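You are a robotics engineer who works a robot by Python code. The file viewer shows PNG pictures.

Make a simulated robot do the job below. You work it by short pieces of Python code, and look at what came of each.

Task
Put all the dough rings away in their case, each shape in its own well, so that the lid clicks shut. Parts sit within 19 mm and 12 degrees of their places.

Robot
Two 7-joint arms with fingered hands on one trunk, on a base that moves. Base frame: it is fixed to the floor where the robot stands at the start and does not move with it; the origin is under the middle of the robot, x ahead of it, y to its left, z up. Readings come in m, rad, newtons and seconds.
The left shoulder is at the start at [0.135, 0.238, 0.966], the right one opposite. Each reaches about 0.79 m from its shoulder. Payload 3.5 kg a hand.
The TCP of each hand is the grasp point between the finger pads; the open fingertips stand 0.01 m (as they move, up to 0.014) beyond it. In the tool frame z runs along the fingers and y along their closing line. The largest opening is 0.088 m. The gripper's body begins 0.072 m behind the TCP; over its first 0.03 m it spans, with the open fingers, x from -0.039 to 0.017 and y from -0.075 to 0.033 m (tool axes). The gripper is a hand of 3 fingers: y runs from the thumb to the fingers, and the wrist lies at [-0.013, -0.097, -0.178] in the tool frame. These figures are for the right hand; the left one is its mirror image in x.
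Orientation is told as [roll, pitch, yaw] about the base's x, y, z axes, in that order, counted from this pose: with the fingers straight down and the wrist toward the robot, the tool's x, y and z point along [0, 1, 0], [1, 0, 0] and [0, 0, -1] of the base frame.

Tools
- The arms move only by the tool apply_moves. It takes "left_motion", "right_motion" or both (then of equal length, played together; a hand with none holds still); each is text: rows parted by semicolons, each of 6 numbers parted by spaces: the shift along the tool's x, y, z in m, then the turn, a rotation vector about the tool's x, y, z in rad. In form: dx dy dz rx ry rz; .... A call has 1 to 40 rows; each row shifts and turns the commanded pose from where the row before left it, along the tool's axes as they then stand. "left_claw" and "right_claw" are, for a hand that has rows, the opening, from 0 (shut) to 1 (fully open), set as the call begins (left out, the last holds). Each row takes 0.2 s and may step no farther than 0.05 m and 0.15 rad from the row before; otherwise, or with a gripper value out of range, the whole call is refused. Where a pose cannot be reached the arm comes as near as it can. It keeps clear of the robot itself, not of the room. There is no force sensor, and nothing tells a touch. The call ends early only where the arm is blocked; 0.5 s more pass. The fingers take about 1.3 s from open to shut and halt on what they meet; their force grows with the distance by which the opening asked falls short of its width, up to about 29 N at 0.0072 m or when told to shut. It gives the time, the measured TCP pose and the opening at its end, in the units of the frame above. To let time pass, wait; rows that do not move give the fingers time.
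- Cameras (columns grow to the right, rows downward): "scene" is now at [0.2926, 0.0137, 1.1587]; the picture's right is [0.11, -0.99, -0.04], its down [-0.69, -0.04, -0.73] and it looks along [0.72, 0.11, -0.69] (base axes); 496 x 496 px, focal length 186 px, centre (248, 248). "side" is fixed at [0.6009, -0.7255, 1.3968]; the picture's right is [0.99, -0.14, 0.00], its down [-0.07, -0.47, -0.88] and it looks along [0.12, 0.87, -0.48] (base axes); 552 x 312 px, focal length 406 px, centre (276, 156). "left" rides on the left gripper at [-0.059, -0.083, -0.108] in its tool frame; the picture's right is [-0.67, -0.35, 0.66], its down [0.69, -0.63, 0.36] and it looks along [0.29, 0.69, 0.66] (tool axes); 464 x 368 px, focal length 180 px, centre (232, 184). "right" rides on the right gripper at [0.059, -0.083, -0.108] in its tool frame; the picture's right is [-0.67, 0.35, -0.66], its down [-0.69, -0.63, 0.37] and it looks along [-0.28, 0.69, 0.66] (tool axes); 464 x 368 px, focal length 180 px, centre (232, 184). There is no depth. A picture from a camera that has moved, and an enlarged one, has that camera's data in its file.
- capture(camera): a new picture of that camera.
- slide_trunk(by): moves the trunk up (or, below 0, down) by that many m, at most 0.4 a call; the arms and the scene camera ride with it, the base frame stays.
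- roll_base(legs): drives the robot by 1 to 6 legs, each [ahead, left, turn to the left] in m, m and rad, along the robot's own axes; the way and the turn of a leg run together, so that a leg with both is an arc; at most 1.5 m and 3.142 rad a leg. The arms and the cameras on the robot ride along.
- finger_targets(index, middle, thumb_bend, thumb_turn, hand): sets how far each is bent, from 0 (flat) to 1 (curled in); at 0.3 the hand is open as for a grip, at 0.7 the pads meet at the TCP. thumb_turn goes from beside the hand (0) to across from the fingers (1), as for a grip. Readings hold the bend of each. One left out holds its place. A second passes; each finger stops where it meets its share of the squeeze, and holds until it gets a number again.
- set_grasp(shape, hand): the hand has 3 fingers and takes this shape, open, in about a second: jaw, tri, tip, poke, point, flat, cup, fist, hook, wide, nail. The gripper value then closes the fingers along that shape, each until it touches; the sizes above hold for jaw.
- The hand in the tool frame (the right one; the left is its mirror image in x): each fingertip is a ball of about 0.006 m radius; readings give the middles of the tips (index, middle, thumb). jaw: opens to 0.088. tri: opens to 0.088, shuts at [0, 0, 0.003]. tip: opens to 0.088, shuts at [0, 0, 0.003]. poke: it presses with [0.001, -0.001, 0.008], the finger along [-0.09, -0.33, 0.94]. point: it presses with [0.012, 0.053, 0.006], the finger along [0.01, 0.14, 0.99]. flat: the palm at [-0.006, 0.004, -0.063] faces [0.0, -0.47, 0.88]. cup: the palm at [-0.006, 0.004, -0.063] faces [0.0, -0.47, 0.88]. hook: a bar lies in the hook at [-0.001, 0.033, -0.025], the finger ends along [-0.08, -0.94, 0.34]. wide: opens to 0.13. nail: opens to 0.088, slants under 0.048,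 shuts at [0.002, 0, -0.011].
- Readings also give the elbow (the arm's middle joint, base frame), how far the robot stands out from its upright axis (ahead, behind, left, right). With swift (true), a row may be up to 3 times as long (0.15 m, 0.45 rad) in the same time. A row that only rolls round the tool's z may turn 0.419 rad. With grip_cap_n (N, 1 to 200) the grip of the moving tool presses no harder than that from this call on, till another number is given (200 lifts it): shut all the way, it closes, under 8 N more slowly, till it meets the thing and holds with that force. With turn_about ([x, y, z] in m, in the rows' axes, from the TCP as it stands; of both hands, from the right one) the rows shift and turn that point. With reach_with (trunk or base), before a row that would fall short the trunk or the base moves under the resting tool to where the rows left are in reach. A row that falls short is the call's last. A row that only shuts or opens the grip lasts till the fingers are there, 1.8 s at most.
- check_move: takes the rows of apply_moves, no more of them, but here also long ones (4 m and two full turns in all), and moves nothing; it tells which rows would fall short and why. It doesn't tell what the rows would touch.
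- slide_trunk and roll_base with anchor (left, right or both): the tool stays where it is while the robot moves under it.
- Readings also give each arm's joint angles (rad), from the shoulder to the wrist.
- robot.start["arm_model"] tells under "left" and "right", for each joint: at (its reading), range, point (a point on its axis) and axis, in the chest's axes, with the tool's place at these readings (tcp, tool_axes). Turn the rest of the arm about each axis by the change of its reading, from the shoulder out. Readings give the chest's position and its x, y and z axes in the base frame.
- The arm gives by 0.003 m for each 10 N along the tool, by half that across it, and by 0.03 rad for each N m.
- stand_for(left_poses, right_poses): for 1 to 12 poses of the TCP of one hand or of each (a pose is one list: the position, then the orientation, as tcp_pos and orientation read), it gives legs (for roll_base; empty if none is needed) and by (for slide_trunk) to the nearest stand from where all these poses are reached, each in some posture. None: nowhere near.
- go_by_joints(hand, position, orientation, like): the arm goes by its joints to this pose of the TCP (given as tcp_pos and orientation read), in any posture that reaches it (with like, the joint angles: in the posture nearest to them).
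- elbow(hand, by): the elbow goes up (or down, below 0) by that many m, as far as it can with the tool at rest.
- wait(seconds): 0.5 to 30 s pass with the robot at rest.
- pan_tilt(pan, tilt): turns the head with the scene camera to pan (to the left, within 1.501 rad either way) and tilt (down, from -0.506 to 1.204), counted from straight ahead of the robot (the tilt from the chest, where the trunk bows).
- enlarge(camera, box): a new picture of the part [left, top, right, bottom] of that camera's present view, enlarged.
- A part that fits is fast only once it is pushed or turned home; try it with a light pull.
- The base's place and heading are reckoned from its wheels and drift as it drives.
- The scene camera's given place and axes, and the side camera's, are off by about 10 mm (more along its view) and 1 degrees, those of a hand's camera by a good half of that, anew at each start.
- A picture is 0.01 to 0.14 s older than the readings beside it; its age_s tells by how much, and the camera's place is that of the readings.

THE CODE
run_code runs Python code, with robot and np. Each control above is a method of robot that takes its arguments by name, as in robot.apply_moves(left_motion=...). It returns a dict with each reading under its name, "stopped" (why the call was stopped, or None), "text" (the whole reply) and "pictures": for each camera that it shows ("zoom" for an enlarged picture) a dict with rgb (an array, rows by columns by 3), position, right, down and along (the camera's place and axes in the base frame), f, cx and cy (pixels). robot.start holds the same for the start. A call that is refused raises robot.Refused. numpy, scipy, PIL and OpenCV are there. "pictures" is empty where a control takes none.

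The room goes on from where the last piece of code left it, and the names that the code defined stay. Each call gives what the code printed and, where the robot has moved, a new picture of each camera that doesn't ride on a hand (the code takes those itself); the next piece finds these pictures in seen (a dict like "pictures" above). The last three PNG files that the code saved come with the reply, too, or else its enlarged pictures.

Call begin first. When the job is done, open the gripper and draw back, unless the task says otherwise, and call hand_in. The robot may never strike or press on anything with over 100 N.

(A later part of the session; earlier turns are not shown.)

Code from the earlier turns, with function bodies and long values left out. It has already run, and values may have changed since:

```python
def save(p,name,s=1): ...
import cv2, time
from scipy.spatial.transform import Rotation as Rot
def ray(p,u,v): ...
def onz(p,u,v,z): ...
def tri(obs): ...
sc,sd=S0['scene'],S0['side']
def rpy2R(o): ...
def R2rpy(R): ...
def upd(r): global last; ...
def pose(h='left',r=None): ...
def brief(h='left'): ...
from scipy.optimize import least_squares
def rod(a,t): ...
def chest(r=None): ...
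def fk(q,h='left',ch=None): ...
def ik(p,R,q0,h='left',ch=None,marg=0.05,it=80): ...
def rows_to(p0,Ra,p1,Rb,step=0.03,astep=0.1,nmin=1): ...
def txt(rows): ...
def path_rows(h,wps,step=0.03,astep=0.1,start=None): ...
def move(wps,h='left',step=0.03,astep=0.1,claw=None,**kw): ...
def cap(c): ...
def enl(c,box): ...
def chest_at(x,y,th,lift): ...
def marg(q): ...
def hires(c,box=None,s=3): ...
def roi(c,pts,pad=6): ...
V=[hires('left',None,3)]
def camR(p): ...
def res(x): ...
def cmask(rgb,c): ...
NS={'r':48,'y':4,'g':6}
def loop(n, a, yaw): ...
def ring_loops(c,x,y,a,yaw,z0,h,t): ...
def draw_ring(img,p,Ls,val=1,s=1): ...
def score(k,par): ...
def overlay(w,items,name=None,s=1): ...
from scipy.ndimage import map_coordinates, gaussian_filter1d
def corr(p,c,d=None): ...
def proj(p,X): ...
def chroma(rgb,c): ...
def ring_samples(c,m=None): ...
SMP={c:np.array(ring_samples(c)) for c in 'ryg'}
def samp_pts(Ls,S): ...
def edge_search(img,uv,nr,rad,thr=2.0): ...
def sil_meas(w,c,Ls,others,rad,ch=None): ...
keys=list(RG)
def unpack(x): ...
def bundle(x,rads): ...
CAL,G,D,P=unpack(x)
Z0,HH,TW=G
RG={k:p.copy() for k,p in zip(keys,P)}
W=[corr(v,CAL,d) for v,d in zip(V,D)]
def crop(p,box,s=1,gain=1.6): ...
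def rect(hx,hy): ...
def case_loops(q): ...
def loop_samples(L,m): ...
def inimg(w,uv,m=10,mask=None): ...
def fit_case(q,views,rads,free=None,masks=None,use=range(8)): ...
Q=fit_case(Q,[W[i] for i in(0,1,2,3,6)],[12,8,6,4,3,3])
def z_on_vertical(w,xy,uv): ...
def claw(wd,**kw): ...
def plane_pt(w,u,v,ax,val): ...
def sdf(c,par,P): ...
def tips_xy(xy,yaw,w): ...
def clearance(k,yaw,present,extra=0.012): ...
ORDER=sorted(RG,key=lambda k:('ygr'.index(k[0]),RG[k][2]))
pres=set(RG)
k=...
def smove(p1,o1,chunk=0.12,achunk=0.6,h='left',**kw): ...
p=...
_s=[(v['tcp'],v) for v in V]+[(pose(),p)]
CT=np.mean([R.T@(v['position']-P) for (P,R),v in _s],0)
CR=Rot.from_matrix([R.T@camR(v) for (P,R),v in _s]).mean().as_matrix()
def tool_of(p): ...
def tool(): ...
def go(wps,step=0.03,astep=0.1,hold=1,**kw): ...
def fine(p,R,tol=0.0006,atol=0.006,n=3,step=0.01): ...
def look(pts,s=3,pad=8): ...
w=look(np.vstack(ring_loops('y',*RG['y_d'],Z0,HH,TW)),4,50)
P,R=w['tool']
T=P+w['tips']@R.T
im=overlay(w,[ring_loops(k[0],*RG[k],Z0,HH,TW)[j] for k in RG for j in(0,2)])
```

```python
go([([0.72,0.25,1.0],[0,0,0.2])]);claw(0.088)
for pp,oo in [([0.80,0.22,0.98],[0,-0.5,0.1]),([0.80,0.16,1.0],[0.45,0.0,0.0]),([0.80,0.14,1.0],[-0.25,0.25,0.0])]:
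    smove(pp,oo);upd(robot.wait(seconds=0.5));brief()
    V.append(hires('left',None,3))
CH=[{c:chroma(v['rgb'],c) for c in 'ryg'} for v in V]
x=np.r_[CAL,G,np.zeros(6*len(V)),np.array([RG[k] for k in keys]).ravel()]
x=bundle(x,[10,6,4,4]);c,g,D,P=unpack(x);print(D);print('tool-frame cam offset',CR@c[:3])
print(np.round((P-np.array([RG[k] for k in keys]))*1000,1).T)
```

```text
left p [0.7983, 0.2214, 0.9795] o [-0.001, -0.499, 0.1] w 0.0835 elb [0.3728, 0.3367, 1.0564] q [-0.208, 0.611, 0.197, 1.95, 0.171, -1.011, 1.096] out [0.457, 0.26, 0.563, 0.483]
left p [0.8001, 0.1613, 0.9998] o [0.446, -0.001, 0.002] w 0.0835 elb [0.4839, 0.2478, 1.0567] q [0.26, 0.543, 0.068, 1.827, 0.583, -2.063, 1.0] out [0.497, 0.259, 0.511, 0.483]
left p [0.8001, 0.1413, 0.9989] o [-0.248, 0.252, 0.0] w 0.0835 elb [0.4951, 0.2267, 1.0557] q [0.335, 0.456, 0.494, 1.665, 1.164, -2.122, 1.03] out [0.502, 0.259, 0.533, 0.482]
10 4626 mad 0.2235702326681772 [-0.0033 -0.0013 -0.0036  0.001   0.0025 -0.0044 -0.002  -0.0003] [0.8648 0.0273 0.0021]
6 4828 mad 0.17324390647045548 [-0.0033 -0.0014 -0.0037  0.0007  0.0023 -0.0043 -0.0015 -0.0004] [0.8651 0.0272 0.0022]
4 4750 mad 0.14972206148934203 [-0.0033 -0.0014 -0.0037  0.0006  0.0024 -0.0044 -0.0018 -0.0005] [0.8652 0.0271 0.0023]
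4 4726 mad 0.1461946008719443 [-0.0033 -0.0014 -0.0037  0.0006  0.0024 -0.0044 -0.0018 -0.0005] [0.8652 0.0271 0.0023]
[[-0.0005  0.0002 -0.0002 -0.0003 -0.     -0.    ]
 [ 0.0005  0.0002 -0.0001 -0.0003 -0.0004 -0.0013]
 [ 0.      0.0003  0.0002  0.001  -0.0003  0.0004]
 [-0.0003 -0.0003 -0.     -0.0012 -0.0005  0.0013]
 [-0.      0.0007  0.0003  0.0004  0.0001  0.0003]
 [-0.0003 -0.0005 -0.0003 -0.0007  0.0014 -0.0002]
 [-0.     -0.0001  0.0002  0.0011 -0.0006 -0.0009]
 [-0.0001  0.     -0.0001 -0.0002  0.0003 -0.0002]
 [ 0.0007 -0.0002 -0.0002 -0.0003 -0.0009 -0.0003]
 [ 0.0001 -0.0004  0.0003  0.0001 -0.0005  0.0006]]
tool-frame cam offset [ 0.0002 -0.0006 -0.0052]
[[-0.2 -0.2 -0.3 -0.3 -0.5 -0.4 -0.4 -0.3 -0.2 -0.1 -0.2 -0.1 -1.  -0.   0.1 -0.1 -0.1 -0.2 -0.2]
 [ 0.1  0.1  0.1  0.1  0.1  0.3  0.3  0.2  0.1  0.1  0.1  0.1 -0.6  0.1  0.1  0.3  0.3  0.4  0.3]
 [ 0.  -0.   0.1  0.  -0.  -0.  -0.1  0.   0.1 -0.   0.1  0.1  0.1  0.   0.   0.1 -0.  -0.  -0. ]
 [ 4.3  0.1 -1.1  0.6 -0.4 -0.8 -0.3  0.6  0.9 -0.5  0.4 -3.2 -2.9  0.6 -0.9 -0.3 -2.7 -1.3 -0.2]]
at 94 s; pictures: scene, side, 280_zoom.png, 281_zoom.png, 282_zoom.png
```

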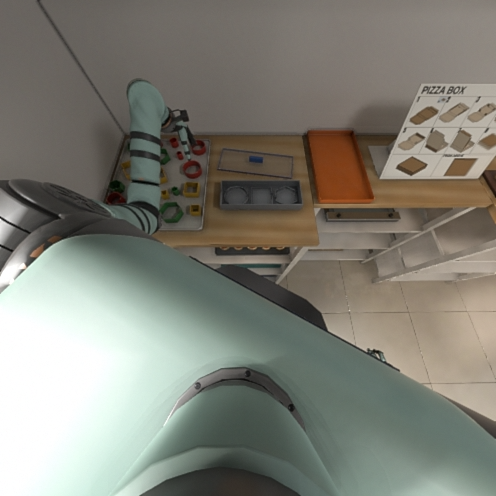

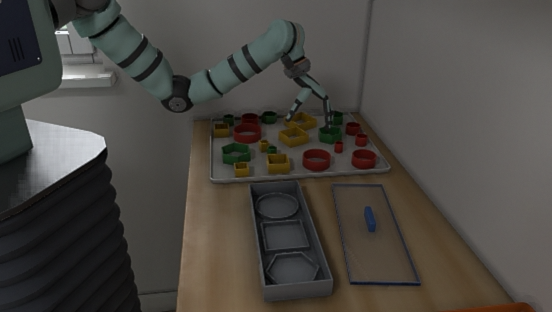

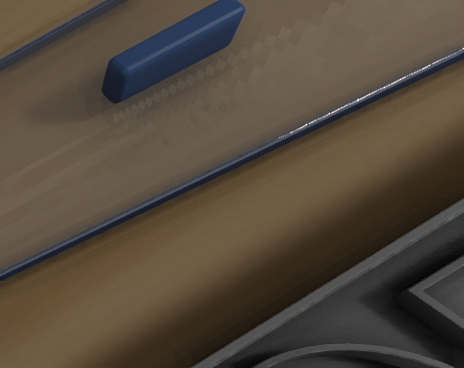

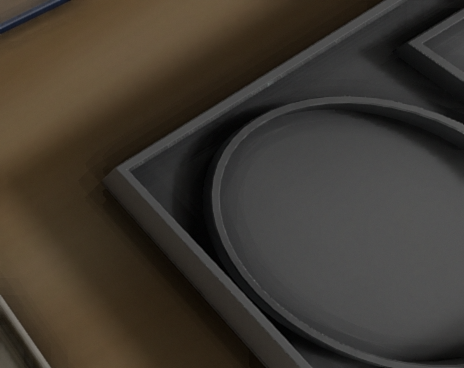

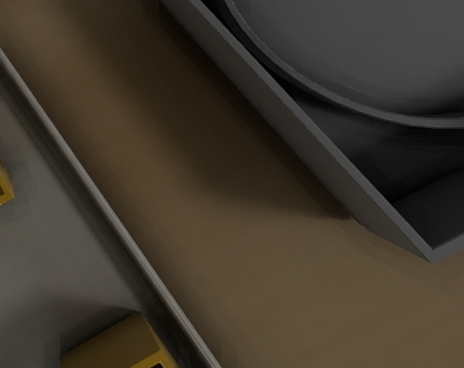

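```python
CAL=c.copy();G=g.copy();Z0,HH,TW=G
RG={k:p.copy() for k,p in zip(keys,P)}
for k in RG: RG[k][2]=round((RG[k][2]-0.0018)/0.005)*0.005+0.0018
W=[corr(v,CAL,d) for v,d in zip(V,D)]
Q[6]+=0.0047;Q[14]+=0.0047
Q=fit_case(Q,[W[i] for i in(0,1,2,3,6,7,8,9)],[4,3,3])
ZF=0.8672
def setw(wd,tol=0.0018,n=3):
    cmd=wd
    for i in range(n):
        got=claw(cmd)
        if abs(got-wd)<tol or (cmd>=0.088 and got<wd):break
        cmd=cmd+(wd-got)
    return got
def fr(yaw): return np.array([np.cos(yaw),np.sin(yaw),0]),np.array([-np.sin(yaw),np.cos(yaw),0])
def grasp_pose(k,yaw,d):
    f,l=fr(yaw);return np.r_[RG[k][:2],Z0+HH-d+0.003]-0.0015*l
k='y_d';yaw=RG[k][3]
smove([0.74,0.22,0.99],[0,0,0.1]);print(setw(0.038))
gp=grasp_pose(k,yaw,0.011)
smove(gp+[0,0,0.035],[0,0,yaw]);print(fine(gp+[0,0,0.025],[0,0,yaw],n=2));print(fine(gp,[0,0,yaw],n=2))
def show(w,extra=[],name='a.png',s=1.0,rings=None):
    P,R=w['tool'];T=P+w['tips']@R.T
    im=overlay(w,list(extra))
    for t in T: cv2.circle(im,tuple(proj(w,t).astype(int)),int(w['f']*0.006/np.linalg.norm(t-w['position'])),(255,0,255),1)
    save({'rgb':im},name,s)
w=look(np.vstack(ring_loops('y',*RG[k],Z0,HH,TW)),4,35)
show(w,[ring_loops(k[0],*RG[k],Z0,HH,TW)[j] for j in(0,2)],s=1.3)
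```

```text
1267 mad 0.38780635118176954 [ 0.7049 -0.1042  0.0008  0.0575  0.1551  0.0029  0.8984  0.0961  0.0441 -0.0041  0.0394 -0.1003  0.0395  0.0029  0.8768  0.0002]
0.0381
[-0.0017  0.0016  0.001  -0.0021  0.001   0.0037]
[ 0.0013 -0.0018 -0.0001 -0.0042 -0.0069  0.0033]
at 102 s; pictures: scene, side, a.png
```

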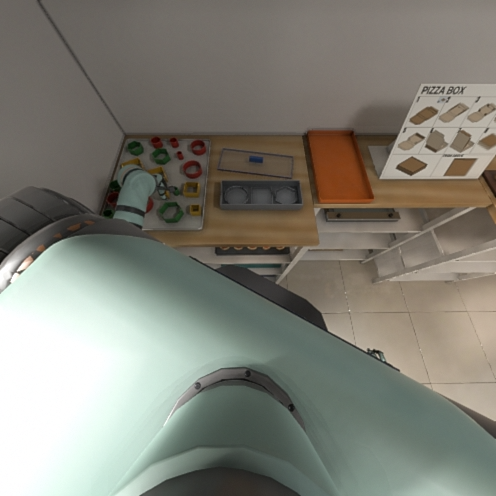

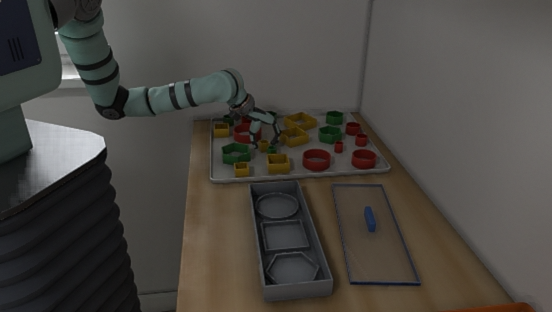

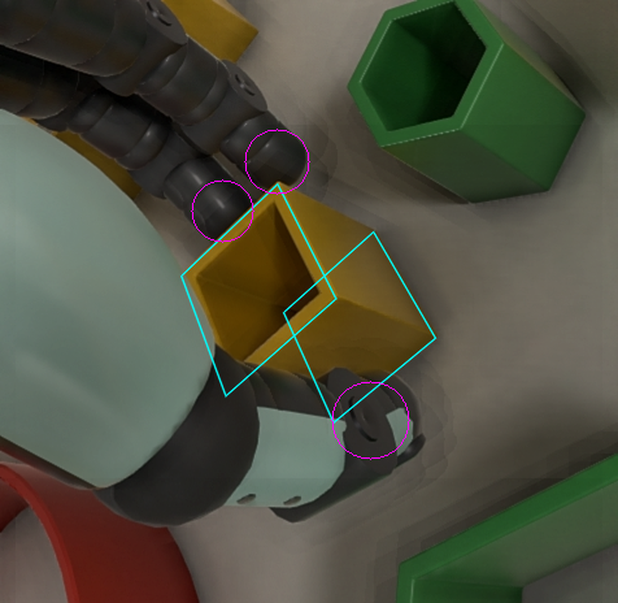

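```python
print(go([(gp+[0,0,0.04],[0,0,yaw])],step=0.01))
def err(p,R):
    R=R if np.shape(R)==(3,3) else rpy2R(R);P,RR=tool();return np.r_[P-p,Rot.from_matrix(RR@R.T).as_rotvec()]*1000
def shift(d,rv=(0,0,0),hold=1,n=1,**kw):
    R=tool()[1];row=np.r_[R.T@np.array(d,float),R.T@np.array(rv,float)]/n
    upd(robot.apply_moves(left_motion=txt([row]*n+[np.zeros(6)]*hold),**kw))
T=(gp+[0,0,0.04],[0,0,yaw])
np.set_printoptions(precision=1)
for i in range(2):upd(robot.wait(seconds=0.7));print('wait',err(*T))
shift([0,0,0]);print('zero',err(*T))
for d in [[1,0,0],[1,0,0],[1,0,0],[-1,0,0],[-1,0,0],[-1,0,0],[0,1,0],[0,1,0],[0,1,0],[0,-1,0],[0,-1,0],[0,-1,0],[0,0,-4],[0,0,-4],[0,0,-4],[0,0,12]]:
    shift(np.array(d)/1000);print(d,err(*T),last['time'])
np.set_printoptions(precision=4)
```

```text
[-0.001  -0.0009  0.0017 -0.0042 -0.0002  0.002 ]
wait [-0.9 -0.7  1.4 -3.6  0.5  2.1]
wait [-1.  -0.7  1.4 -3.6  0.6  2.2]
zero [-1.  -0.7  1.4 -3.6  0.6  2.2]
[1, 0, 0] [ 0.   0.9  0.3 -4.6 -1.2  3.7] 105.2
[1, 0, 0] [ 0.9  0.1  0.6 -3.6  0.9  2. ] 105.9
[1, 0, 0] [ 2.1  0.9  0.5 -4.8  1.3  1.6] 106.5
[-1, 0, 0] [ 1.2  0.3  0.9 -2.6  0.3  1.2] 107.1
[-1, 0, 0] [ 0.2 -0.5  1.4 -2.8  0.2  2.4] 107.8
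[-1, 0, 0] [-0.4  0.1  0.2 -3.3  1.   1.4] 108.2
[0, 1, 0] [ 0.1  0.8  0.7 -4.1  0.6  1.6] 108.7
[0, 1, 0] [ 0.4  1.2  0.7 -3.9  1.   1.7] 109.2
[0, 1, 0] [-1.   3.4  1.4 -3.   1.   2.1] 109.7
[0, -1, 0] [-0.1  2.5 -0.1 -3.4  0.4  2.2] 110.2
[0, -1, 0] [ 0.   2.7 -0.2 -1.8 -1.   3.3] 110.7
[0, -1, 0] [-0.8  1.7  0.9 -3.8  0.4  3.4] 111.3
[0, 0, -4] [-0.2  0.1 -4.4 -1.6  0.9 -5.9] 112.0
[0, 0, -4] [-0.1 -0.4 -8.6 -2.7  1.1 -5.8] 112.6
[0, 0, -4] [ -0.3   2.3 -11.3  -2.9   0.2  -6.8] 113.0
[0, 0, 12] [-1.2  0.1  1.5 -1.6 -1.5 -5.9] 113.8
at 114 s; pictures: scene, side
```

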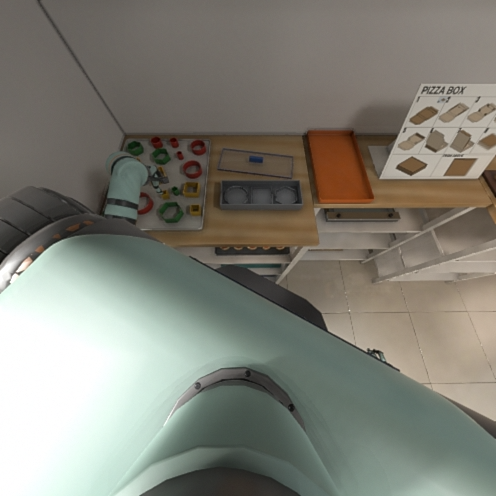

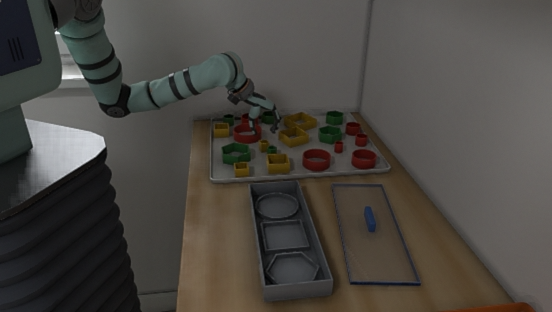

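```python
def nudge(w,d):
    q=dict(w);R=Rot.from_rotvec(d[3:6]).as_matrix();q['position']=w['position']+d[:3]
    q['right'],q['down'],q['along']=(R@camR(w)).T
    if 'tool' in w:
        P,RR=w['tool'];q['tool']=(q['position']+R@(P-w['position']),R@RR)
    return q
def hand_mask(w):
    """hand = fixed body + capsules to the fingertips (tool frame)"""
    H,Wd=w['rgb'].shape[:2];m=np.zeros((H,Wd),np.uint8);P,R=w['tool'];tp=w['tips']
    def capsule(a,b,ra,rb):
        for t in np.linspace(0,1,14):
            X=P+R@(np.array(a)*(1-t)+np.array(b)*t);r=ra*(1-t)+rb*t
            d=X-w['position'];d/=np.linalg.norm(d);e1=np.cross(d,[0.3,0.5,0.8]);e1/=np.linalg.norm(e1);e2=np.cross(d,e1)
            th=np.linspace(0,6.28,16)[:,None];C=X+r*(np.cos(th)*e1+np.sin(th)*e2)
            if ((C-w['position'])@w['along']).min()>0.01:cv2.fillConvexPoly(m,proj(w,C).astype(np.int32),1)
    t=tp[2];o=-t[1]
    dip=[t[0]+0.001,-(0.017+0.50*o),t[2]-0.019];pip=[0.0,-(0.026+0.2*o),-0.045]
    capsule(t,dip,0.0085,0.010);capsule(dip,pip,0.0095,0.012);capsule(pip,[0.0,-0.027,-0.07],0.014,0.018)
    for t,bx in((tp[0],-0.009),(tp[1],0.012)):
        o=t[1];dip=[t[0],0.016+0.55*o,t[2]-0.017];pip=[(t[0]+bx)/2,0.023+0.28*o,-0.035]
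        capsule(t,dip,0.007,0.0085);capsule(dip,pip,0.0085,0.009);capsule(pip,[bx,0.022,-0.065],0.009,0.011)
    capsule([0,0.015,-0.07],[0,-0.03,-0.09],0.02,0.02)
    return m
ONTRAY=set(RG)
def tray_loops(k): return ring_loops(k[0],*RG[k],Z0,HH,TW)
def ring_mask(w,Ls):
    m=np.zeros(w['rgb'].shape[:2],np.uint8);draw_ring(m,w,Ls);return m
SIG=np.array([.0006,.0006,.0006,.0015,.0015,.0015])
def localize_tray(w,rads=(8,4,3)):
    hm=hand_mask(w);d=np.zeros(6);ch={c:chroma(w['rgb'],c) for c in 'ryg'}
    for rad in rads:
        ww=nudge(w,d);ms={k:ring_mask(ww,tray_loops(k)) for k in ONTRAY};tot=sum(ms.values())+hm;M=[]
        for k in ONTRAY:
            if not ms[k].any():continue
            m=sil_meas(ww,k[0],tray_loops(k),tot-ms[k],rad,ch[k[0]])
            if m is not None and len(m[0]):M.append((samp_pts(tray_loops(k),SMP[k[0]][m[0]])[0],m[1],m[2]))
        X,uv,nr=[np.vstack(a) for a in zip(*M)]
        s=least_squares(lambda d:np.r_[((proj(nudge(w,d),X)-uv)*nr).sum(1),d/SIG],d,loss='soft_l1',f_scale=1.0,x_scale=1e-3);d=s.x
    return nudge(w,d),d,len(X),np.median(np.abs(s.fun))
def lookbox(box,s=3):
    v=hires('left',box,s);w=corr(v,CAL);w['tool']=tool_of(v);w['tips']=np.array(last['left_fingertips']);return w
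np.set_printoptions(precision=1)
for d in [[1,0,0],[1,0,0],[-1,0,0],[0,1,0],[0,1,0],[0,-1,0],[0,0,-4],[0,0,-4],[0,0,-4],[0,0,12]]:
    shift(np.array(d)/1000);w=lookbox([200,130,430,368],2);w2,dd,n,mad=localize_tray(w)
    print(d,'read',(w['tool'][0]-T[0])*1000,'seen',(w2['tool'][0]-T[0])*1000,Rot.from_matrix(w2['tool'][1]@rpy2R(T[1]).T).as_rotvec()*1000,n,round(mad,2))
np.set_printoptions(precision=4)
im=w['rgb'].copy();cs,_=cv2.findContours(hand_mask(w),cv2.RETR_LIST,cv2.CHAIN_APPROX_NONE);cv2.drawContours(im,cs,-1,(255,0,255),1);save({'rgb':im},'a.png',1.5)
```

```text
[1, 0, 0] read [ 1.5 -0.3  1.6] seen [0.6 1.  0.3] [-2.3 -0.3 -6.4] 263 0.14
[1, 0, 0] read [2.3 0.6 0.2] seen [2.  0.5 0.2] [-2.8  0.  -6.2] 247 0.13
[-1, 0, 0] read [ 0.9  1.9 -0.3] seen [0.6 0.8 0.4] [-3.4 -1.4 -6.6] 266 0.14
[0, 1, 0] read [ 1.3  2.3 -0.4] seen [0.9 1.1 0.4] [-3.5 -0.7 -6.5] 257 0.13
[0, 1, 0] read [0.9 1.9 1.2] seen [0.6 2.7 0.5] [-2.4 -0.1 -6.2] 262 0.14
[0, -1, 0] read [0.8 1.2 0.4] seen [0.6 1.7 0.8] [-2.6 -0.8 -6.4] 267 0.13
[0, 0, -4] read [-0.3  2.6 -4. ] seen [ 0.8  2.  -3.3] [-2.4  0.9 -6. ] 245 0.14
[0, 0, -4] read [ 0.4  1.7 -8. ] seen [ 1.   2.1 -7.4] [-2.5 -1.3 -6. ] 234 0.13
[0, 0, -4] read [  0.1   1.8 -11.3] seen [  0.2   2.3 -11.5] [-2.6 -0.2 -6.5] 225 0.13
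[0, 0, 12] read [0.1 2.  0.9] seen [0.8 1.7 0.5] [-3.4 -0.9 -6.9] 267 0.13
at 119 s; pictures: scene, side, a.png
```

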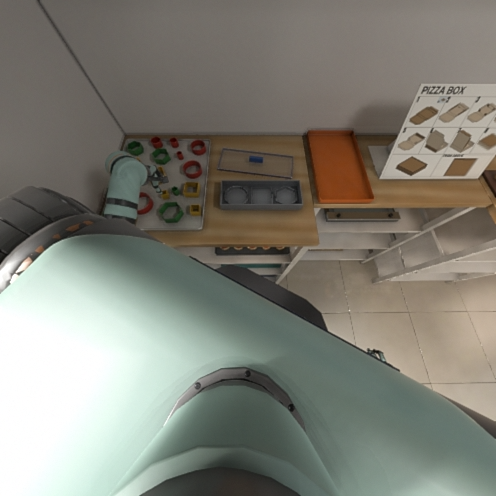

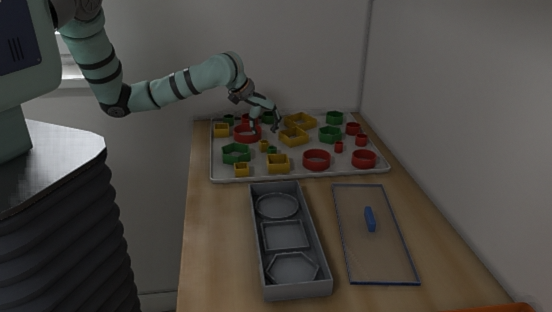

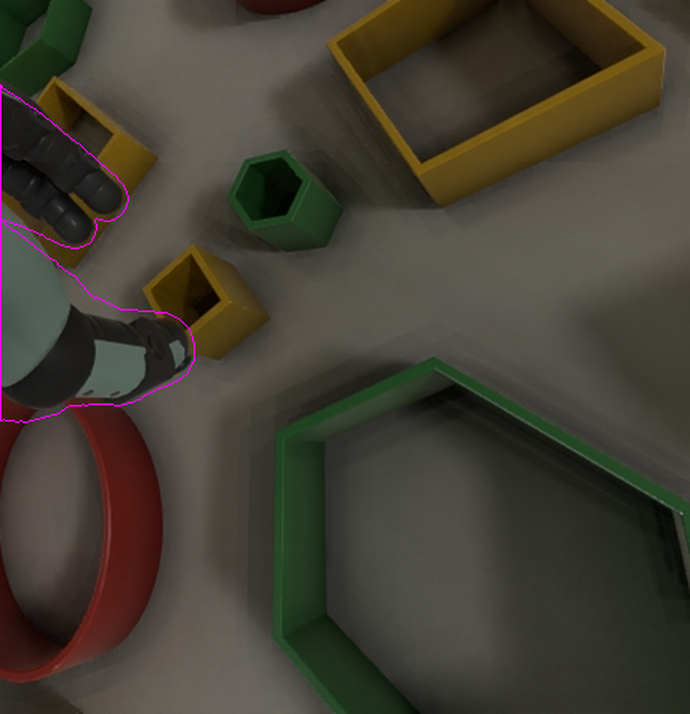

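```python
def go_from(start,wps,step=0.01,astep=0.06,hold=1,**kw):
    rows,p,R=path_rows('left',wps,step,astep,start=start);rows+=[np.zeros(6)]*hold
    upd(robot.apply_moves(left_motion=txt(rows),**kw))
    if last.get('stopped'):raise RuntimeError('stopped')
    P,RR=tool();e=np.r_[P-p,Rot.from_matrix(RR@R.T).as_rotvec()]
    if np.linalg.norm(e[:3])>0.004:print('  large deviation',e)
    return p,R
def lift(dz,step=0.008): shift([0,0,dz],n=int(np.ceil(abs(dz)/step)))
def close(cap_n=8):
    upd(robot.apply_moves(left_motion='0 0 0 0 0 0',left_claw=0.0,grip_cap_n=cap_n));w0=last['left_width']
    for i in range(4):
        upd(robot.wait(seconds=0.5))
        if abs(last['left_width']-w0)<0.0004:break
        w0=last['left_width']
    return last['left_width']
def ringR(c,a,p,R):
    return [L@R.T+p for L in ring_loops(c,0,0,a,0,0,HH,TW)]   # origin = centre of the bottom face
def fit_ring(w,c,a,p,R,rads=(14,8,5,3,3),block=None,sig=(0.004,0.1)):
    hm=hand_mask(w) if block is None else block;ch=chroma(w['rgb'],c);d=np.zeros(6)
    mid=np.array([0,0,HH*0.6])
    def pr(d):
        RR=Rot.from_rotvec(d[3:]).as_matrix()@R;return p+R@mid+d[:3]-RR@mid,RR
    for rad in rads:
        Ls=ringR(c,a,*pr(d));m=sil_meas(w,c,Ls,hm,rad,ch);S=SMP[c][m[0]]
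        s=least_squares(lambda d:np.r_[((proj(w,samp_pts(ringR(c,a,*pr(d)),S)[0])-m[1])*m[2]).sum(1),d[:3]/sig[0],d[3:]/sig[1]],d,loss='cauchy',f_scale=max(0.7,rad/3),x_scale=1e-3);d=s.x
    sd=np.sqrt(np.diag(np.linalg.inv(s.jac.T@s.jac)))*0.5
    return (*pr(d),len(S),np.median(np.abs(s.fun[:-6])),sd)
Rz=lambda t:rod([0,0,1],t)
cur=go_from(w2['tool'],[(gp+[0,0,0.025],[0,0,yaw]),(gp,[0,0,yaw])])
print(close(8),last['left_fingertips'])
w=look(np.vstack(tray_loops(k)),4,35);w2,dd,n,mad=localize_tray(w)
p,R,n,mad,sd_=fit_ring(w2,'y',RG[k][2],np.r_[RG[k][:2],Z0],Rz(RG[k][3]));print(p,Rot.from_matrix(R).as_euler('xyz'),n,mad,sd_)
show(w2,ringR('y',RG[k][2],p,R),'a.png',1.2)
Pt,Rt=w2['tool'];HELD=(Rt.T@(p-Pt),Rt.T@R);ONTRAY.discard(k)
lift(0.06);print(last['left_width'])
def held_pose(T): return T[0]+T[1]@HELD[0],T[1]@HELD[1]
w=look(np.vstack(ringR('y',RG[k][2],*held_pose(tool()))),4,25)
p,R,n,mad,sd_=fit_ring(w,'y',RG[k][2],*held_pose(w['tool']));print(p,Rot.from_matrix(R).as_euler('xyz'),n,mad,sd_)
Pt,Rt=w['tool'];print(HELD[0],Rt.T@(p-Pt));HELD=(Rt.T@(p-Pt),Rt.T@R)
show(w,ringR('y',RG[k][2],p,R),'b.png',1.2)
```

```text
0.0189 [[-0.0057, 0.0138, 0.0026], [0.0099, 0.0143, 0.0043], [-0.0007, -0.0181, 0.0023]]
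[0.7068 0.2691 0.8644] [-0.0111 -0.001   0.2835] 11 0.030679312067450247 [0.0009 0.0007 0.0015 0.029  0.047  0.015 ]
0.0189
[0.7058 0.2696 0.9233] [-0.0199  0.0055  0.2829] 11 0.024833351171130762 [0.0008 0.0006 0.0015 0.0282 0.0457 0.0142]
[ 0.0012 -0.0007  0.0204] [ 0.0009 -0.0008  0.0203]
at 125 s; pictures: scene, side, a.png, b.png
```

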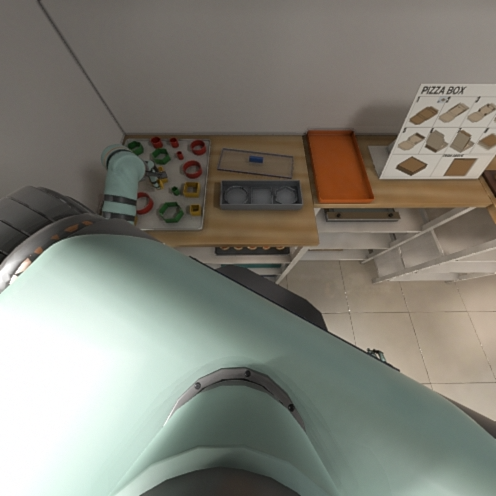

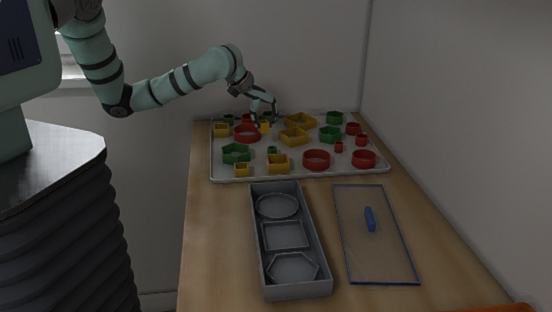

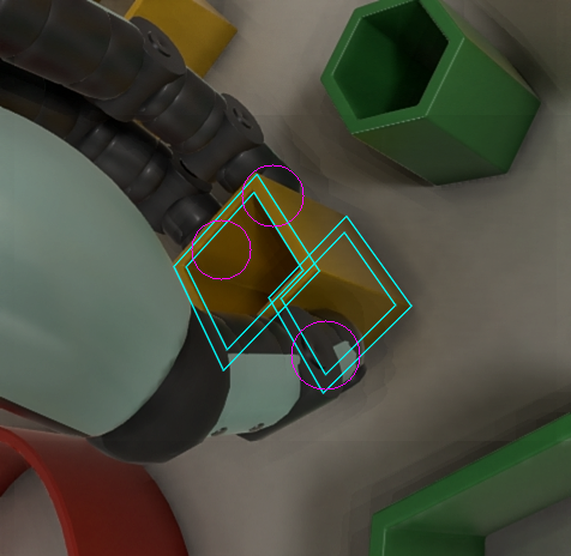

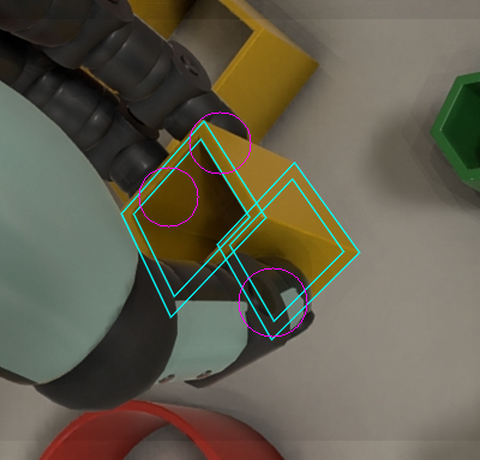

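```python
def hand_spheres(T,tp):
    P,R=T;out=[]
    def capsule(a,b,ra,rb):
        for t in np.linspace(0,1,7):out.append(np.r_[P+R@(np.array(a)*(1-t)+np.array(b)*t),ra*(1-t)+rb*t])
    t=tp[2];o=-t[1]
    dip=[t[0]+0.001,-(0.018+0.52*o),t[2]-0.019];pip=[0.0,-(0.027+0.2*o),-0.045]
    capsule(t+[0,-0.002,0],dip,0.0075,0.009);capsule(dip,pip,0.009,0.011);capsule(pip,[0.0,-0.027,-0.07],0.013,0.017)
    for t,bx in((tp[0],-0.009),(tp[1],0.012)):
        o=t[1];dip=[t[0],0.017+0.55*o,t[2]-0.017];pip=[(t[0]+bx)/2,0.023+0.28*o,-0.035]
        capsule(t+[0,0.002,0],dip,0.0065,0.008);capsule(dip,pip,0.008,0.009);capsule(pip,[bx,0.022,-0.065],0.009,0.011)
    capsule([0,0.015,-0.07],[0,-0.03,-0.09],0.02,0.02)
    return np.array(out)
def hidden(w,X,SP,m=0.001):
    d=w['position']-X;d/=np.linalg.norm(d,axis=1)[:,None];C=SP[None,:,:3]-X[:,None];t=(C*d[:,None]).sum(2)
    return ((t>0.001)&(np.linalg.norm(C-t[...,None]*d[:,None],axis=2)<SP[None,:,3]+m)).any(1)
def inside(c,a,xy):
    if c=='r':return np.linalg.norm(xy,axis=-1)<a
    th=2*np.pi*np.arange(NS[c])/NS[c];return (xy@np.array([np.cos(th),np.sin(th)])).max(-1)<a
def case_hides(w,X,q=None):
    q=Q if q is None else q
    Y=X+(w['position']-X)*((q[6]-X[:,2])/(w['position'][2]-X[:,2]))[:,None]
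    Yl=(Y[:,:2]-q[:2])@Rz(q[2])[:2,:2];Xl=(X[:,:2]-q[:2])@Rz(q[2])[:2,:2]
    return (X[:,2]<q[6])&(np.abs(Xl)<q[3:5]).all(1)&~(np.abs(Yl)<q[3:5]-q[5]-0.001).all(1)
def ring_hides(w,X,c,a,p,R):
    cam=R.T@(w['position']-p);Xl=(X-p)@R;h=np.zeros(len(X),bool);prev=None
    for z in np.linspace(0,HH,8):
        t=np.clip((z-Xl[:,2])/(cam[2]-Xl[:,2]),0,1);Y=(Xl+(cam-Xl)*t[:,None])[:,:2]
        st=inside(c,a+0.0005,Y).astype(int)+inside(c,a-TW-0.0005,Y)
        h|=(t>0)&(st==1)
        if prev is not None:h|=(st!=prev)
        prev=st
    return h
def rgb_edge(rgb,uv,nr,rad,thr=1.5):
    ts=np.arange(-rad-2,rad+2.01,0.5);P=uv[:,None,:]+ts[None,:,None]*nr[:,None,:];tg=np.c_[-nr[:,1],nr[:,0]];g=0
    for ch in range(3):
        img=rgb[...,ch].astype(np.float32)
        prof=sum(map_coordinates(img,[(P+o*tg[:,None,:])[...,1]-0.5,(P+o*tg[:,None,:])[...,0]-0.5],order=1,mode='nearest') for o in(-2,-1,0,1,2))/5
        g=g+(gaussian_filter1d(prof,1.6,axis=1,order=1)*2)**2
    g=np.sqrt(g);pk=np.zeros_like(g);pk[:,1:-1]=g[:,1:-1]*((g[:,1:-1]>=g[:,:-2])&(g[:,1:-1]>=g[:,2:]))
    i=np.argmax(np.sqrt(pk[:,4:-4])*np.exp(-0.5*(ts[4:-4]/(0.7*rad))**2),1)+4;ar=np.arange(len(uv))
    a,b,c=g[ar,i-1],g[ar,i],g[ar,i+1];den=a-2*b+c
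    return ts[i]+0.5*np.clip(0.5*(a-c)/np.where(np.abs(den)<1e-6,-1e-6,den),-1,1),pk[ar,i]>thr
def ring_meas(w,c,a,p,R,rad,mode,SP=None,others=(),loops=(0,1,2,3,4)):
    Ls=ringR(c,a,p,R);S=SMP[c];X,T=samp_pts(Ls,S);Xl=(X-p)@R;cam=R.T@(w['position']-p);l=S[:,0]
    ok=np.isin(l,loops)
    up=Xl+(cam-Xl)*((HH-Xl[:,2])/(cam[2]-Xl[:,2]))[:,None];e=Xl+(cam-Xl)*0.01
    ok&=(l<2)|(((l==2)|(l==4))&~inside(c,a+0.00005,e[:,:2]))|((l==3)&inside(c,a-TW-0.0007,up[:,:2]))
    uv=proj(w,X);t=proj(w,X+0.01*T)-uv;t/=np.linalg.norm(t,axis=1)[:,None]+1e-12;nr=np.c_[t[:,1],-t[:,0]]
    ok&=inimg(w,uv,rad+5)&~case_hides(w,X)
    if SP is not None:ok&=~hidden(w,X,SP)
    for o in others:ok&=~ring_hides(w,X,*o)
    if mode=='sil':
        H,Wd=w['rgb'].shape[:2];me=ring_mask(w,Ls);g=lambda M,P:M[np.clip(P[:,1].astype(int),0,H-1),np.clip(P[:,0].astype(int),0,Wd-1)]>0
        A,B=g(me,uv+1.8*nr),g(me,uv-1.8*nr);ok&=A!=B;nr[A]*=-1;ok&=~g(me,uv+5*nr)
        for o in others:
            if o[0]==c:ok&=~g(ring_mask(w,ringR(*o)),uv+3*nr)
    if not ok.any():return None
    if mode=='sil':
        rgb=w['rgb'].astype(np.float32);img={'r':rgb[...,0]-1.5*rgb[...,1],'g':rgb[...,1]-1.1*rgb[...,0],'y':0.6*(rgb[...,0]+rgb[...,1])-2*rgb[...,2]}[c]
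        off,good=edge_search(img,uv[ok],nr[ok],rad)
    else: off,good=rgb_edge(w['rgb'],uv[ok],nr[ok],rad)
    idx=np.where(ok)[0][good]
    return (w,S[idx],uv[idx]+off[good][:,None]*nr[idx],nr[idx]) if len(idx) else None
def fit_ring(ws,c,a,p,R,sched=((3,'sil'),(1.5,'sil'),(1,'sil'),(0.7,'all'),(0.6,'all')),SP=None,others=(),sig=(.004,.004,.004,.1,.1,.1),loops=(0,1,2,3,4)):
    d=np.zeros(6);mid=np.array([0,0,HH*0.6]);sig=np.array(sig)
    def pr(d):
        RR=Rot.from_rotvec(d[3:]).as_matrix()@R;return p+R@mid+d[:3]-RR@mid,RR
    for mm,mode in sched:
        M=[ring_meas(w,c,a,*pr(d),max(2.0,mm*1e-3*w['f']/np.linalg.norm(p-w['position'])),mode,SP,others,loops) for w in ws];M=[m for m in M if m is not None]
        def res(d):
            Ls=ringR(c,a,*pr(d));return np.concatenate([((proj(w,samp_pts(Ls,S)[0])-uv)*nr).sum(1) for w,S,uv,nr in M]+[d/sig])
        s=least_squares(res,d,loss='cauchy',f_scale=max(0.7,mm),x_scale=1e-3);d=s.x
    sd=np.sqrt(np.diag(np.linalg.inv(s.jac.T@s.jac)))*0.7
    pp,RR=pr(d)
    return pp,RR,'n%s mad %.2f sd %s'%([len(m[1]) for m in M],np.median(np.abs(s.fun[:-6])),np.round(sd*1000,1))
def case_meas(w,rad,SP=None,others=(),q=None):
    q=Q if q is None else q;out=[];blue=w['rgb'][...,2].astype(np.float32)
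    for li,L in enumerate(case_loops(q)):
        X,T=loop_samples(L,40 if li<2 else 10);N=np.c_[T[:,1],-T[:,0],0*T[:,0]];N/=np.linalg.norm(N,axis=1)[:,None]
        if li%2:N=-N
        uv=proj(w,X);t=proj(w,X+0.01*T)-uv;t/=np.linalg.norm(t,axis=1)[:,None];nr=np.c_[t[:,1],-t[:,0]]
        nr*=np.sign(((proj(w,X+0.001*N)-uv)*nr).sum(1))[:,None]
        ok=inimg(w,uv,rad+5)&(((X-w['position'])@w['along'])>0.03)
        if li>=2:ok&=~case_hides(w,X,q)
        if SP is not None:ok&=~hidden(w,X,SP,0.002)
        for o in others:ok&=~ring_hides(w,X,*o)
        if not ok.any():continue
        off,good=edge_search(blue,uv[ok],nr[ok],rad,1.2);idx=np.where(ok)[0][good]
        out.append((X[idx],uv[idx]+off[good][:,None]*nr[idx],nr[idx]))
    return out
def localize_case(w,SP=None,others=(),rads=(7,4,3),sig=SIG):
    d=np.zeros(6)
    for rad in rads:
        X,uv,nr=[np.vstack(a) for a in zip(*case_meas(nudge(w,d),rad,SP,others))]
        s=least_squares(lambda d:np.r_[((proj(nudge(w,d),X)-uv)*nr).sum(1),d/sig],d,loss='cauchy',f_scale=max(0.8,rad/4),x_scale=1e-3);d=s.x
    return nudge(w,d),d,len(X),np.median(np.abs(s.fun))
smove([0.72,0.22,0.99],[0,0,0.1]);smove([0.82,0.05,1.04],[0,0,0.0])
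vs=hires('side',[200,100,430,312],4)
save(vs,'a.png')
```

```text
at 129 s; pictures: scene, side, a.png
```

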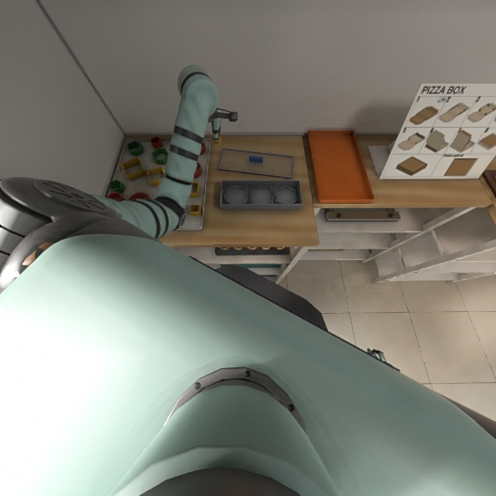

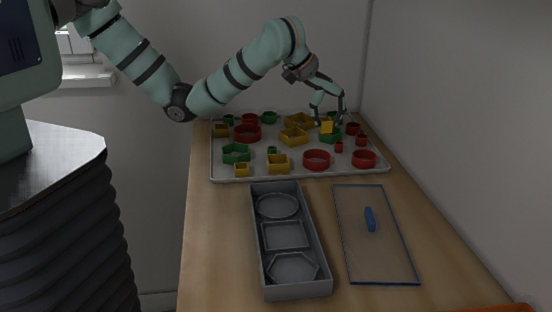

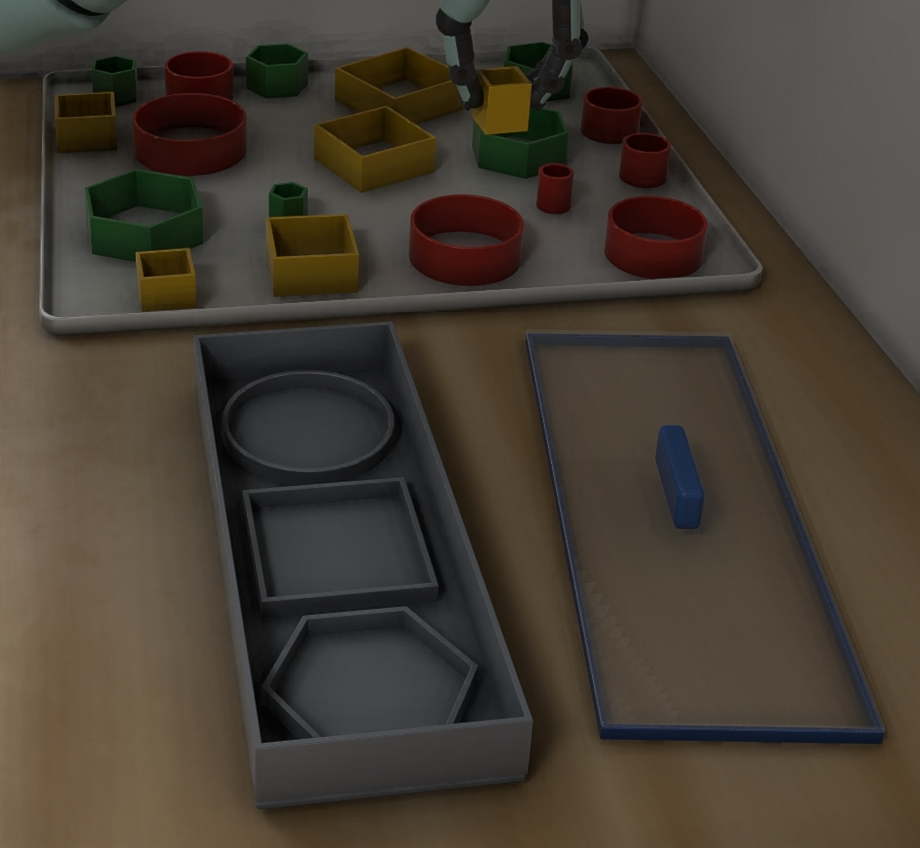

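```python
LL=case_loops(Q)
Xs=np.array([LL[0][1],LL[0][0],LL[0][3],LL[0][2],np.r_[RG['r_f'][:2],Z0+HH],np.r_[RG['r_a'][:2],Z0+HH],np.r_[RG['r_b'][:2],Z0+HH],np.r_[RG['y_c'][:2],Z0+HH],np.r_[RG['y_e'][:2],Z0+HH]])
us=np.array([(194,337),(392,323),(532,719),(255,743),(656,219),(199,66),(611,100),(85,106),(166,263)])
SS=np.array([.01,.01,.01,.02,.02,.02])
s=least_squares(lambda d:np.r_[(proj(nudge(vs,d),Xs)-us).ravel(),d/SS],np.zeros(6),x_scale=1e-3);DS=s.x;print(DS,np.abs(s.fun).max())
def tray_obj(k): return (k[0],RG[k][2],np.r_[RG[k][:2],Z0],Rz(RG[k][3]))
for rad in(4,3,2.5):
    ww=nudge(vs,DS);M=case_meas(ww,rad)
    for k in ONTRAY-{'g_c','g_d'}:
        m=ring_meas(ww,*tray_obj(k),rad,'sil',None,[tray_obj(j) for j in ONTRAY if j!=k])
        if m:M.append((samp_pts(tray_loops(k),m[1])[0],m[2],m[3]))
    X,uv,nr=[np.vstack(a) for a in zip(*M)]
    s=least_squares(lambda d:np.r_[((proj(nudge(vs,d),X)-uv)*nr).sum(1),d/SS],DS,loss='cauchy',f_scale=0.7,x_scale=1e-3);DS=s.x
    print(len(X),np.median(np.abs(s.fun)),DS)
def side_look(ctr,half=None):
    uv=proj(nudge(sd,DS),ctr)
    z=enl('side',[np.clip(uv[0]-46,0,460),np.clip(uv[1]-26,0,260),np.clip(uv[0]-46,0,460)+92,np.clip(uv[1]-26,0,260)+52]) if half is None else hires('side',[uv[0]-half[0],uv[1]-half[1],uv[0]+half[0],uv[1]+half[1]],5)
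    return nudge(z,DS)
def well(c):
    y={'r':Q[7],'y':Q[9],'g':Q[11]}[c];return np.r_[Q[:2]+Rz(Q[2])[:2,:2]@[Q[15],y],ZF],Q[2]+{'r':0,'y':0,'g':np.pi/2}[c]
PLACED={}
def tool_for(p,R): 
    Rt=R@HELD[1].T;return p-Rt@HELD[0],Rt
def observe(k,sched=None,show_=True):
    c,a=k[0],RG[k][2];p,R=held_pose(tool());oth=list(PLACED.values());wp=well(c)[0]
    pts=np.vstack(ringR(c,a,p,R)+[wp+[dx,dy,0.01] for dx in(-0.045,0.045) for dy in(-0.045,0.045)])
    w=look(pts,3,15);SP=hand_spheres(w['tool'],w['tips']);p,R=held_pose(w['tool'])
    w,dd,n,mad=localize_case(w,SP,oth+[(c,a,p,R)])
    SP=hand_spheres(w['tool'],w['tips']);p,R=held_pose(w['tool'])
    ws=side_look(p+[0,0,0.012]) if a<0.03 else side_look(p+[0,0,0.012],(45,34))
    kw={} if sched is None else {'sched':sched}
    p,R,info=fit_ring([w,ws],c,a,p,R,SP=SP,others=oth,**kw)
    print(' loc',np.round(dd*1000,1),n,round(mad,2),'| ring-well mm',np.round((p-wp)*1000,1),'rpy',np.round(Rot.from_matrix(R).as_euler('xyz'),3),info)
    if show_:
        Ls=ringR(c,a,p,R);A=overlay(w,[Ls[0],Ls[2]]+case_loops(Q)[1::2]);B=overlay(ws,[Ls[0],Ls[2]])
        A=cv2.resize(A,None,fx=480/A.shape[0],fy=480/A.shape[0],interpolation=cv2.INTER_AREA);B=cv2.resize(B,None,fx=480/B.shape[0],fy=480/B.shape[0])
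        save({'rgb':np.hstack([A,B])},'a.png')
    return w,ws,p,R
k='y_d';wp,wy=well('y')
P1,R1=tool_for(wp+[0,0,0.05],Rz(wy));smove(P1,R1);brief()
w,ws,p,R=observe(k)
```

```text
[-0.0037 -0.0069  0.0025 -0.0051 -0.0076 -0.    ] 2.4998415132184846
1150 0.2662261828658825 [-0.0019 -0.0031  0.0015 -0.0062 -0.0055  0.0004]
1238 0.25562955392783576 [-0.0018 -0.0028  0.0011 -0.006  -0.0056  0.0004]
1155 0.21800094713918414 [-0.0019 -0.0028  0.0012 -0.0061 -0.0056  0.0004]
left p [0.7081, -0.11, 0.9377] o [0.029, -0.007, -0.074] w 0.0199 elb [0.4646, 0.139, 1.0292] q [0.38, 0.222, -0.368, 1.744, 0.449, -1.929, 1.478] out [0.527, 0.259, 0.351, 0.483]
 loc [ 0.1 -0.2  0.5 -0.  -0.3  0.1] 144 0.21 | ring-well mm [ 0.4 -0.4 51. ] rpy [ 0.026  0.    -0.002] n[51, 76] mad 0.25 sd [0.1 0.1 0.1 3.2 4.  4.4]
at 132 s; pictures: scene, side, a.png
```

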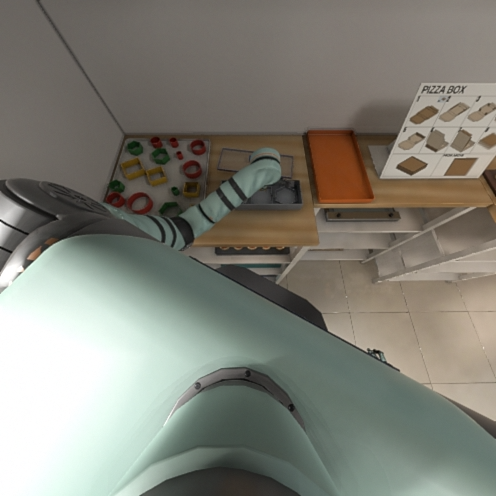

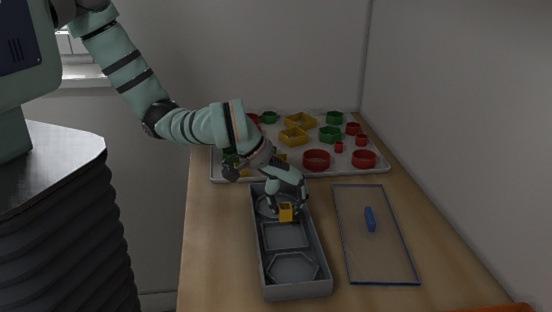

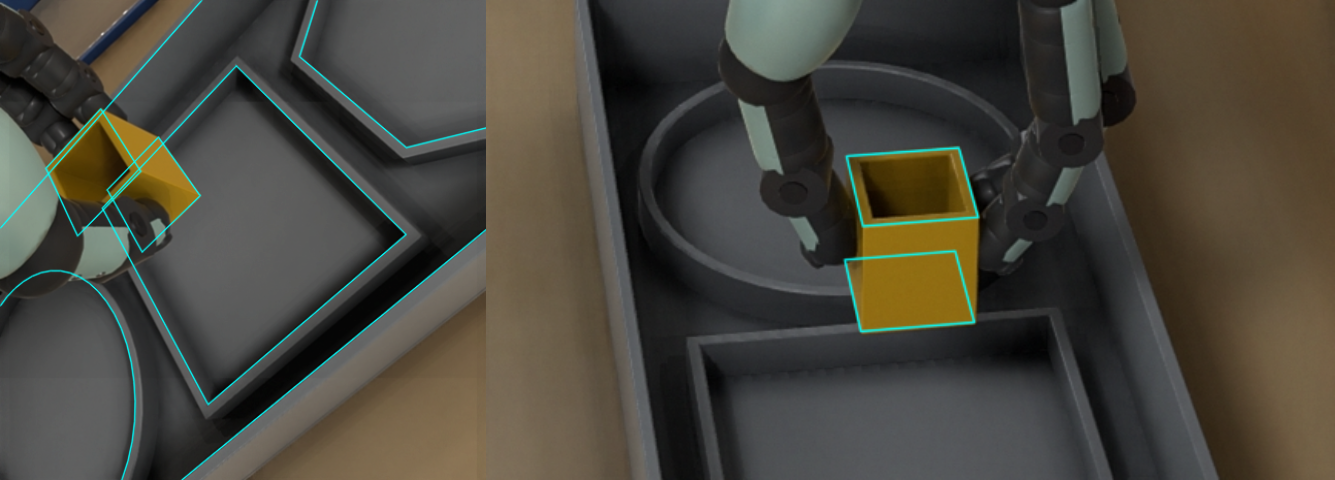

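```python
def sym_R(c,R,yaw_t):
    y=np.arctan2(R[1,0],R[0,0])
    if c=='r':return Rz(y)
    st=2*np.pi/NS[c];return Rz(yaw_t+st*np.round((y-yaw_t)/st))
def steer(k,ob,zs,tgt=None,step=0.006):
    global HELD
    w,ws,p,R=ob;Pt,Rt=w['tool'];HELD=(Rt.T@(p-Pt),Rt.T@R)
    wp,wy=well(k[0]) if tgt is None else tgt;RR=sym_R(k[0],R,wy)
    return go_from(w['tool'],[tool_for(np.r_[wp[:2],ZF+z],RR) for z in zs],step=step)
def check_placed(k,p,R):
    c,a=k[0],RG[k][2];oth=[v for j,v in PLACED.items() if j!=k];wp=well(c)[0]
    w=look([wp+[dx,dy,dz] for dx in(-0.048,0.048) for dy in(-0.048,0.048) for dz in(0,0.03)],3,12);SP=hand_spheres(w['tool'],w['tips'])
    w,dd,n,mad=localize_case(w,SP,oth+[(c,a,p,R)]);ws=side_look(wp+[0,0,0.02],(40,28))
    p,R,info=fit_ring([w,ws],c,a,p,R,SP=SP,others=oth,sched=((2,'sil'),(1,'sil'),(0.7,'all'),(0.6,'all')))
    PLACED[k]=(c,a,p,R)
    print(k,'placed: ring-well mm',np.round((p-wp)*1000,1),'rpy',np.round(Rot.from_matrix(R).as_euler('xyz'),3),info)
    Ls=ringR(c,a,p,R);A=overlay(w,[Ls[0]]);B=overlay(ws,[Ls[0]])
    A=cv2.resize(A,None,fx=400/A.shape[0],fy=400/A.shape[0],interpolation=cv2.INTER_AREA);B=cv2.resize(B,None,fx=400/B.shape[0],fy=400/B.shape[0])
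    save({'rgb':np.hstack([A,B])},'b.png')
steer(k,(w,ws,p,R),[0.045,0.006]);ob=observe(k)
steer(k,ob,[0.005,0.0],step=0.003);ob=observe(k)
print(claw(2*RG[k][2]+0.012),last['left_fingertips'])
lift(0.05);check_placed(k,ob[2],ob[3])
```

```text
loc [-0.1 -0.1  1.3  0.5  0.2  0. ] 127 0.22 | ring-well mm [ 0.  -0.   5.1] rpy [-0.024  0.028  0.001] n[51, 77] mad 0.34 sd [0.1 0.1 0.1 3.8 4.  4.4]
 loc [-0.3 -0.1 -0.4  0.1  0.4 -0.3] 129 0.2 | ring-well mm [-1.1  0.3  1. ] rpy [0.001 0.002 0.002] n[49, 76] mad 0.38 sd [0.1 0.1 0.1 4.4 3.9 4.8]
0.035 [[-0.0044, 0.0233, 0.0033], [0.0093, 0.0239, 0.0034], [0.0003, -0.0238, 0.0023]]
y_d placed: ring-well mm [-1.2  0.3  1. ] rpy [-0.002  0.002  0.011] n[76, 80] mad 0.36 sd [0.1 0.1 0.1 4.1 3.2 4.9]
at 138 s; pictures: scene, side, a.png, b.png
```

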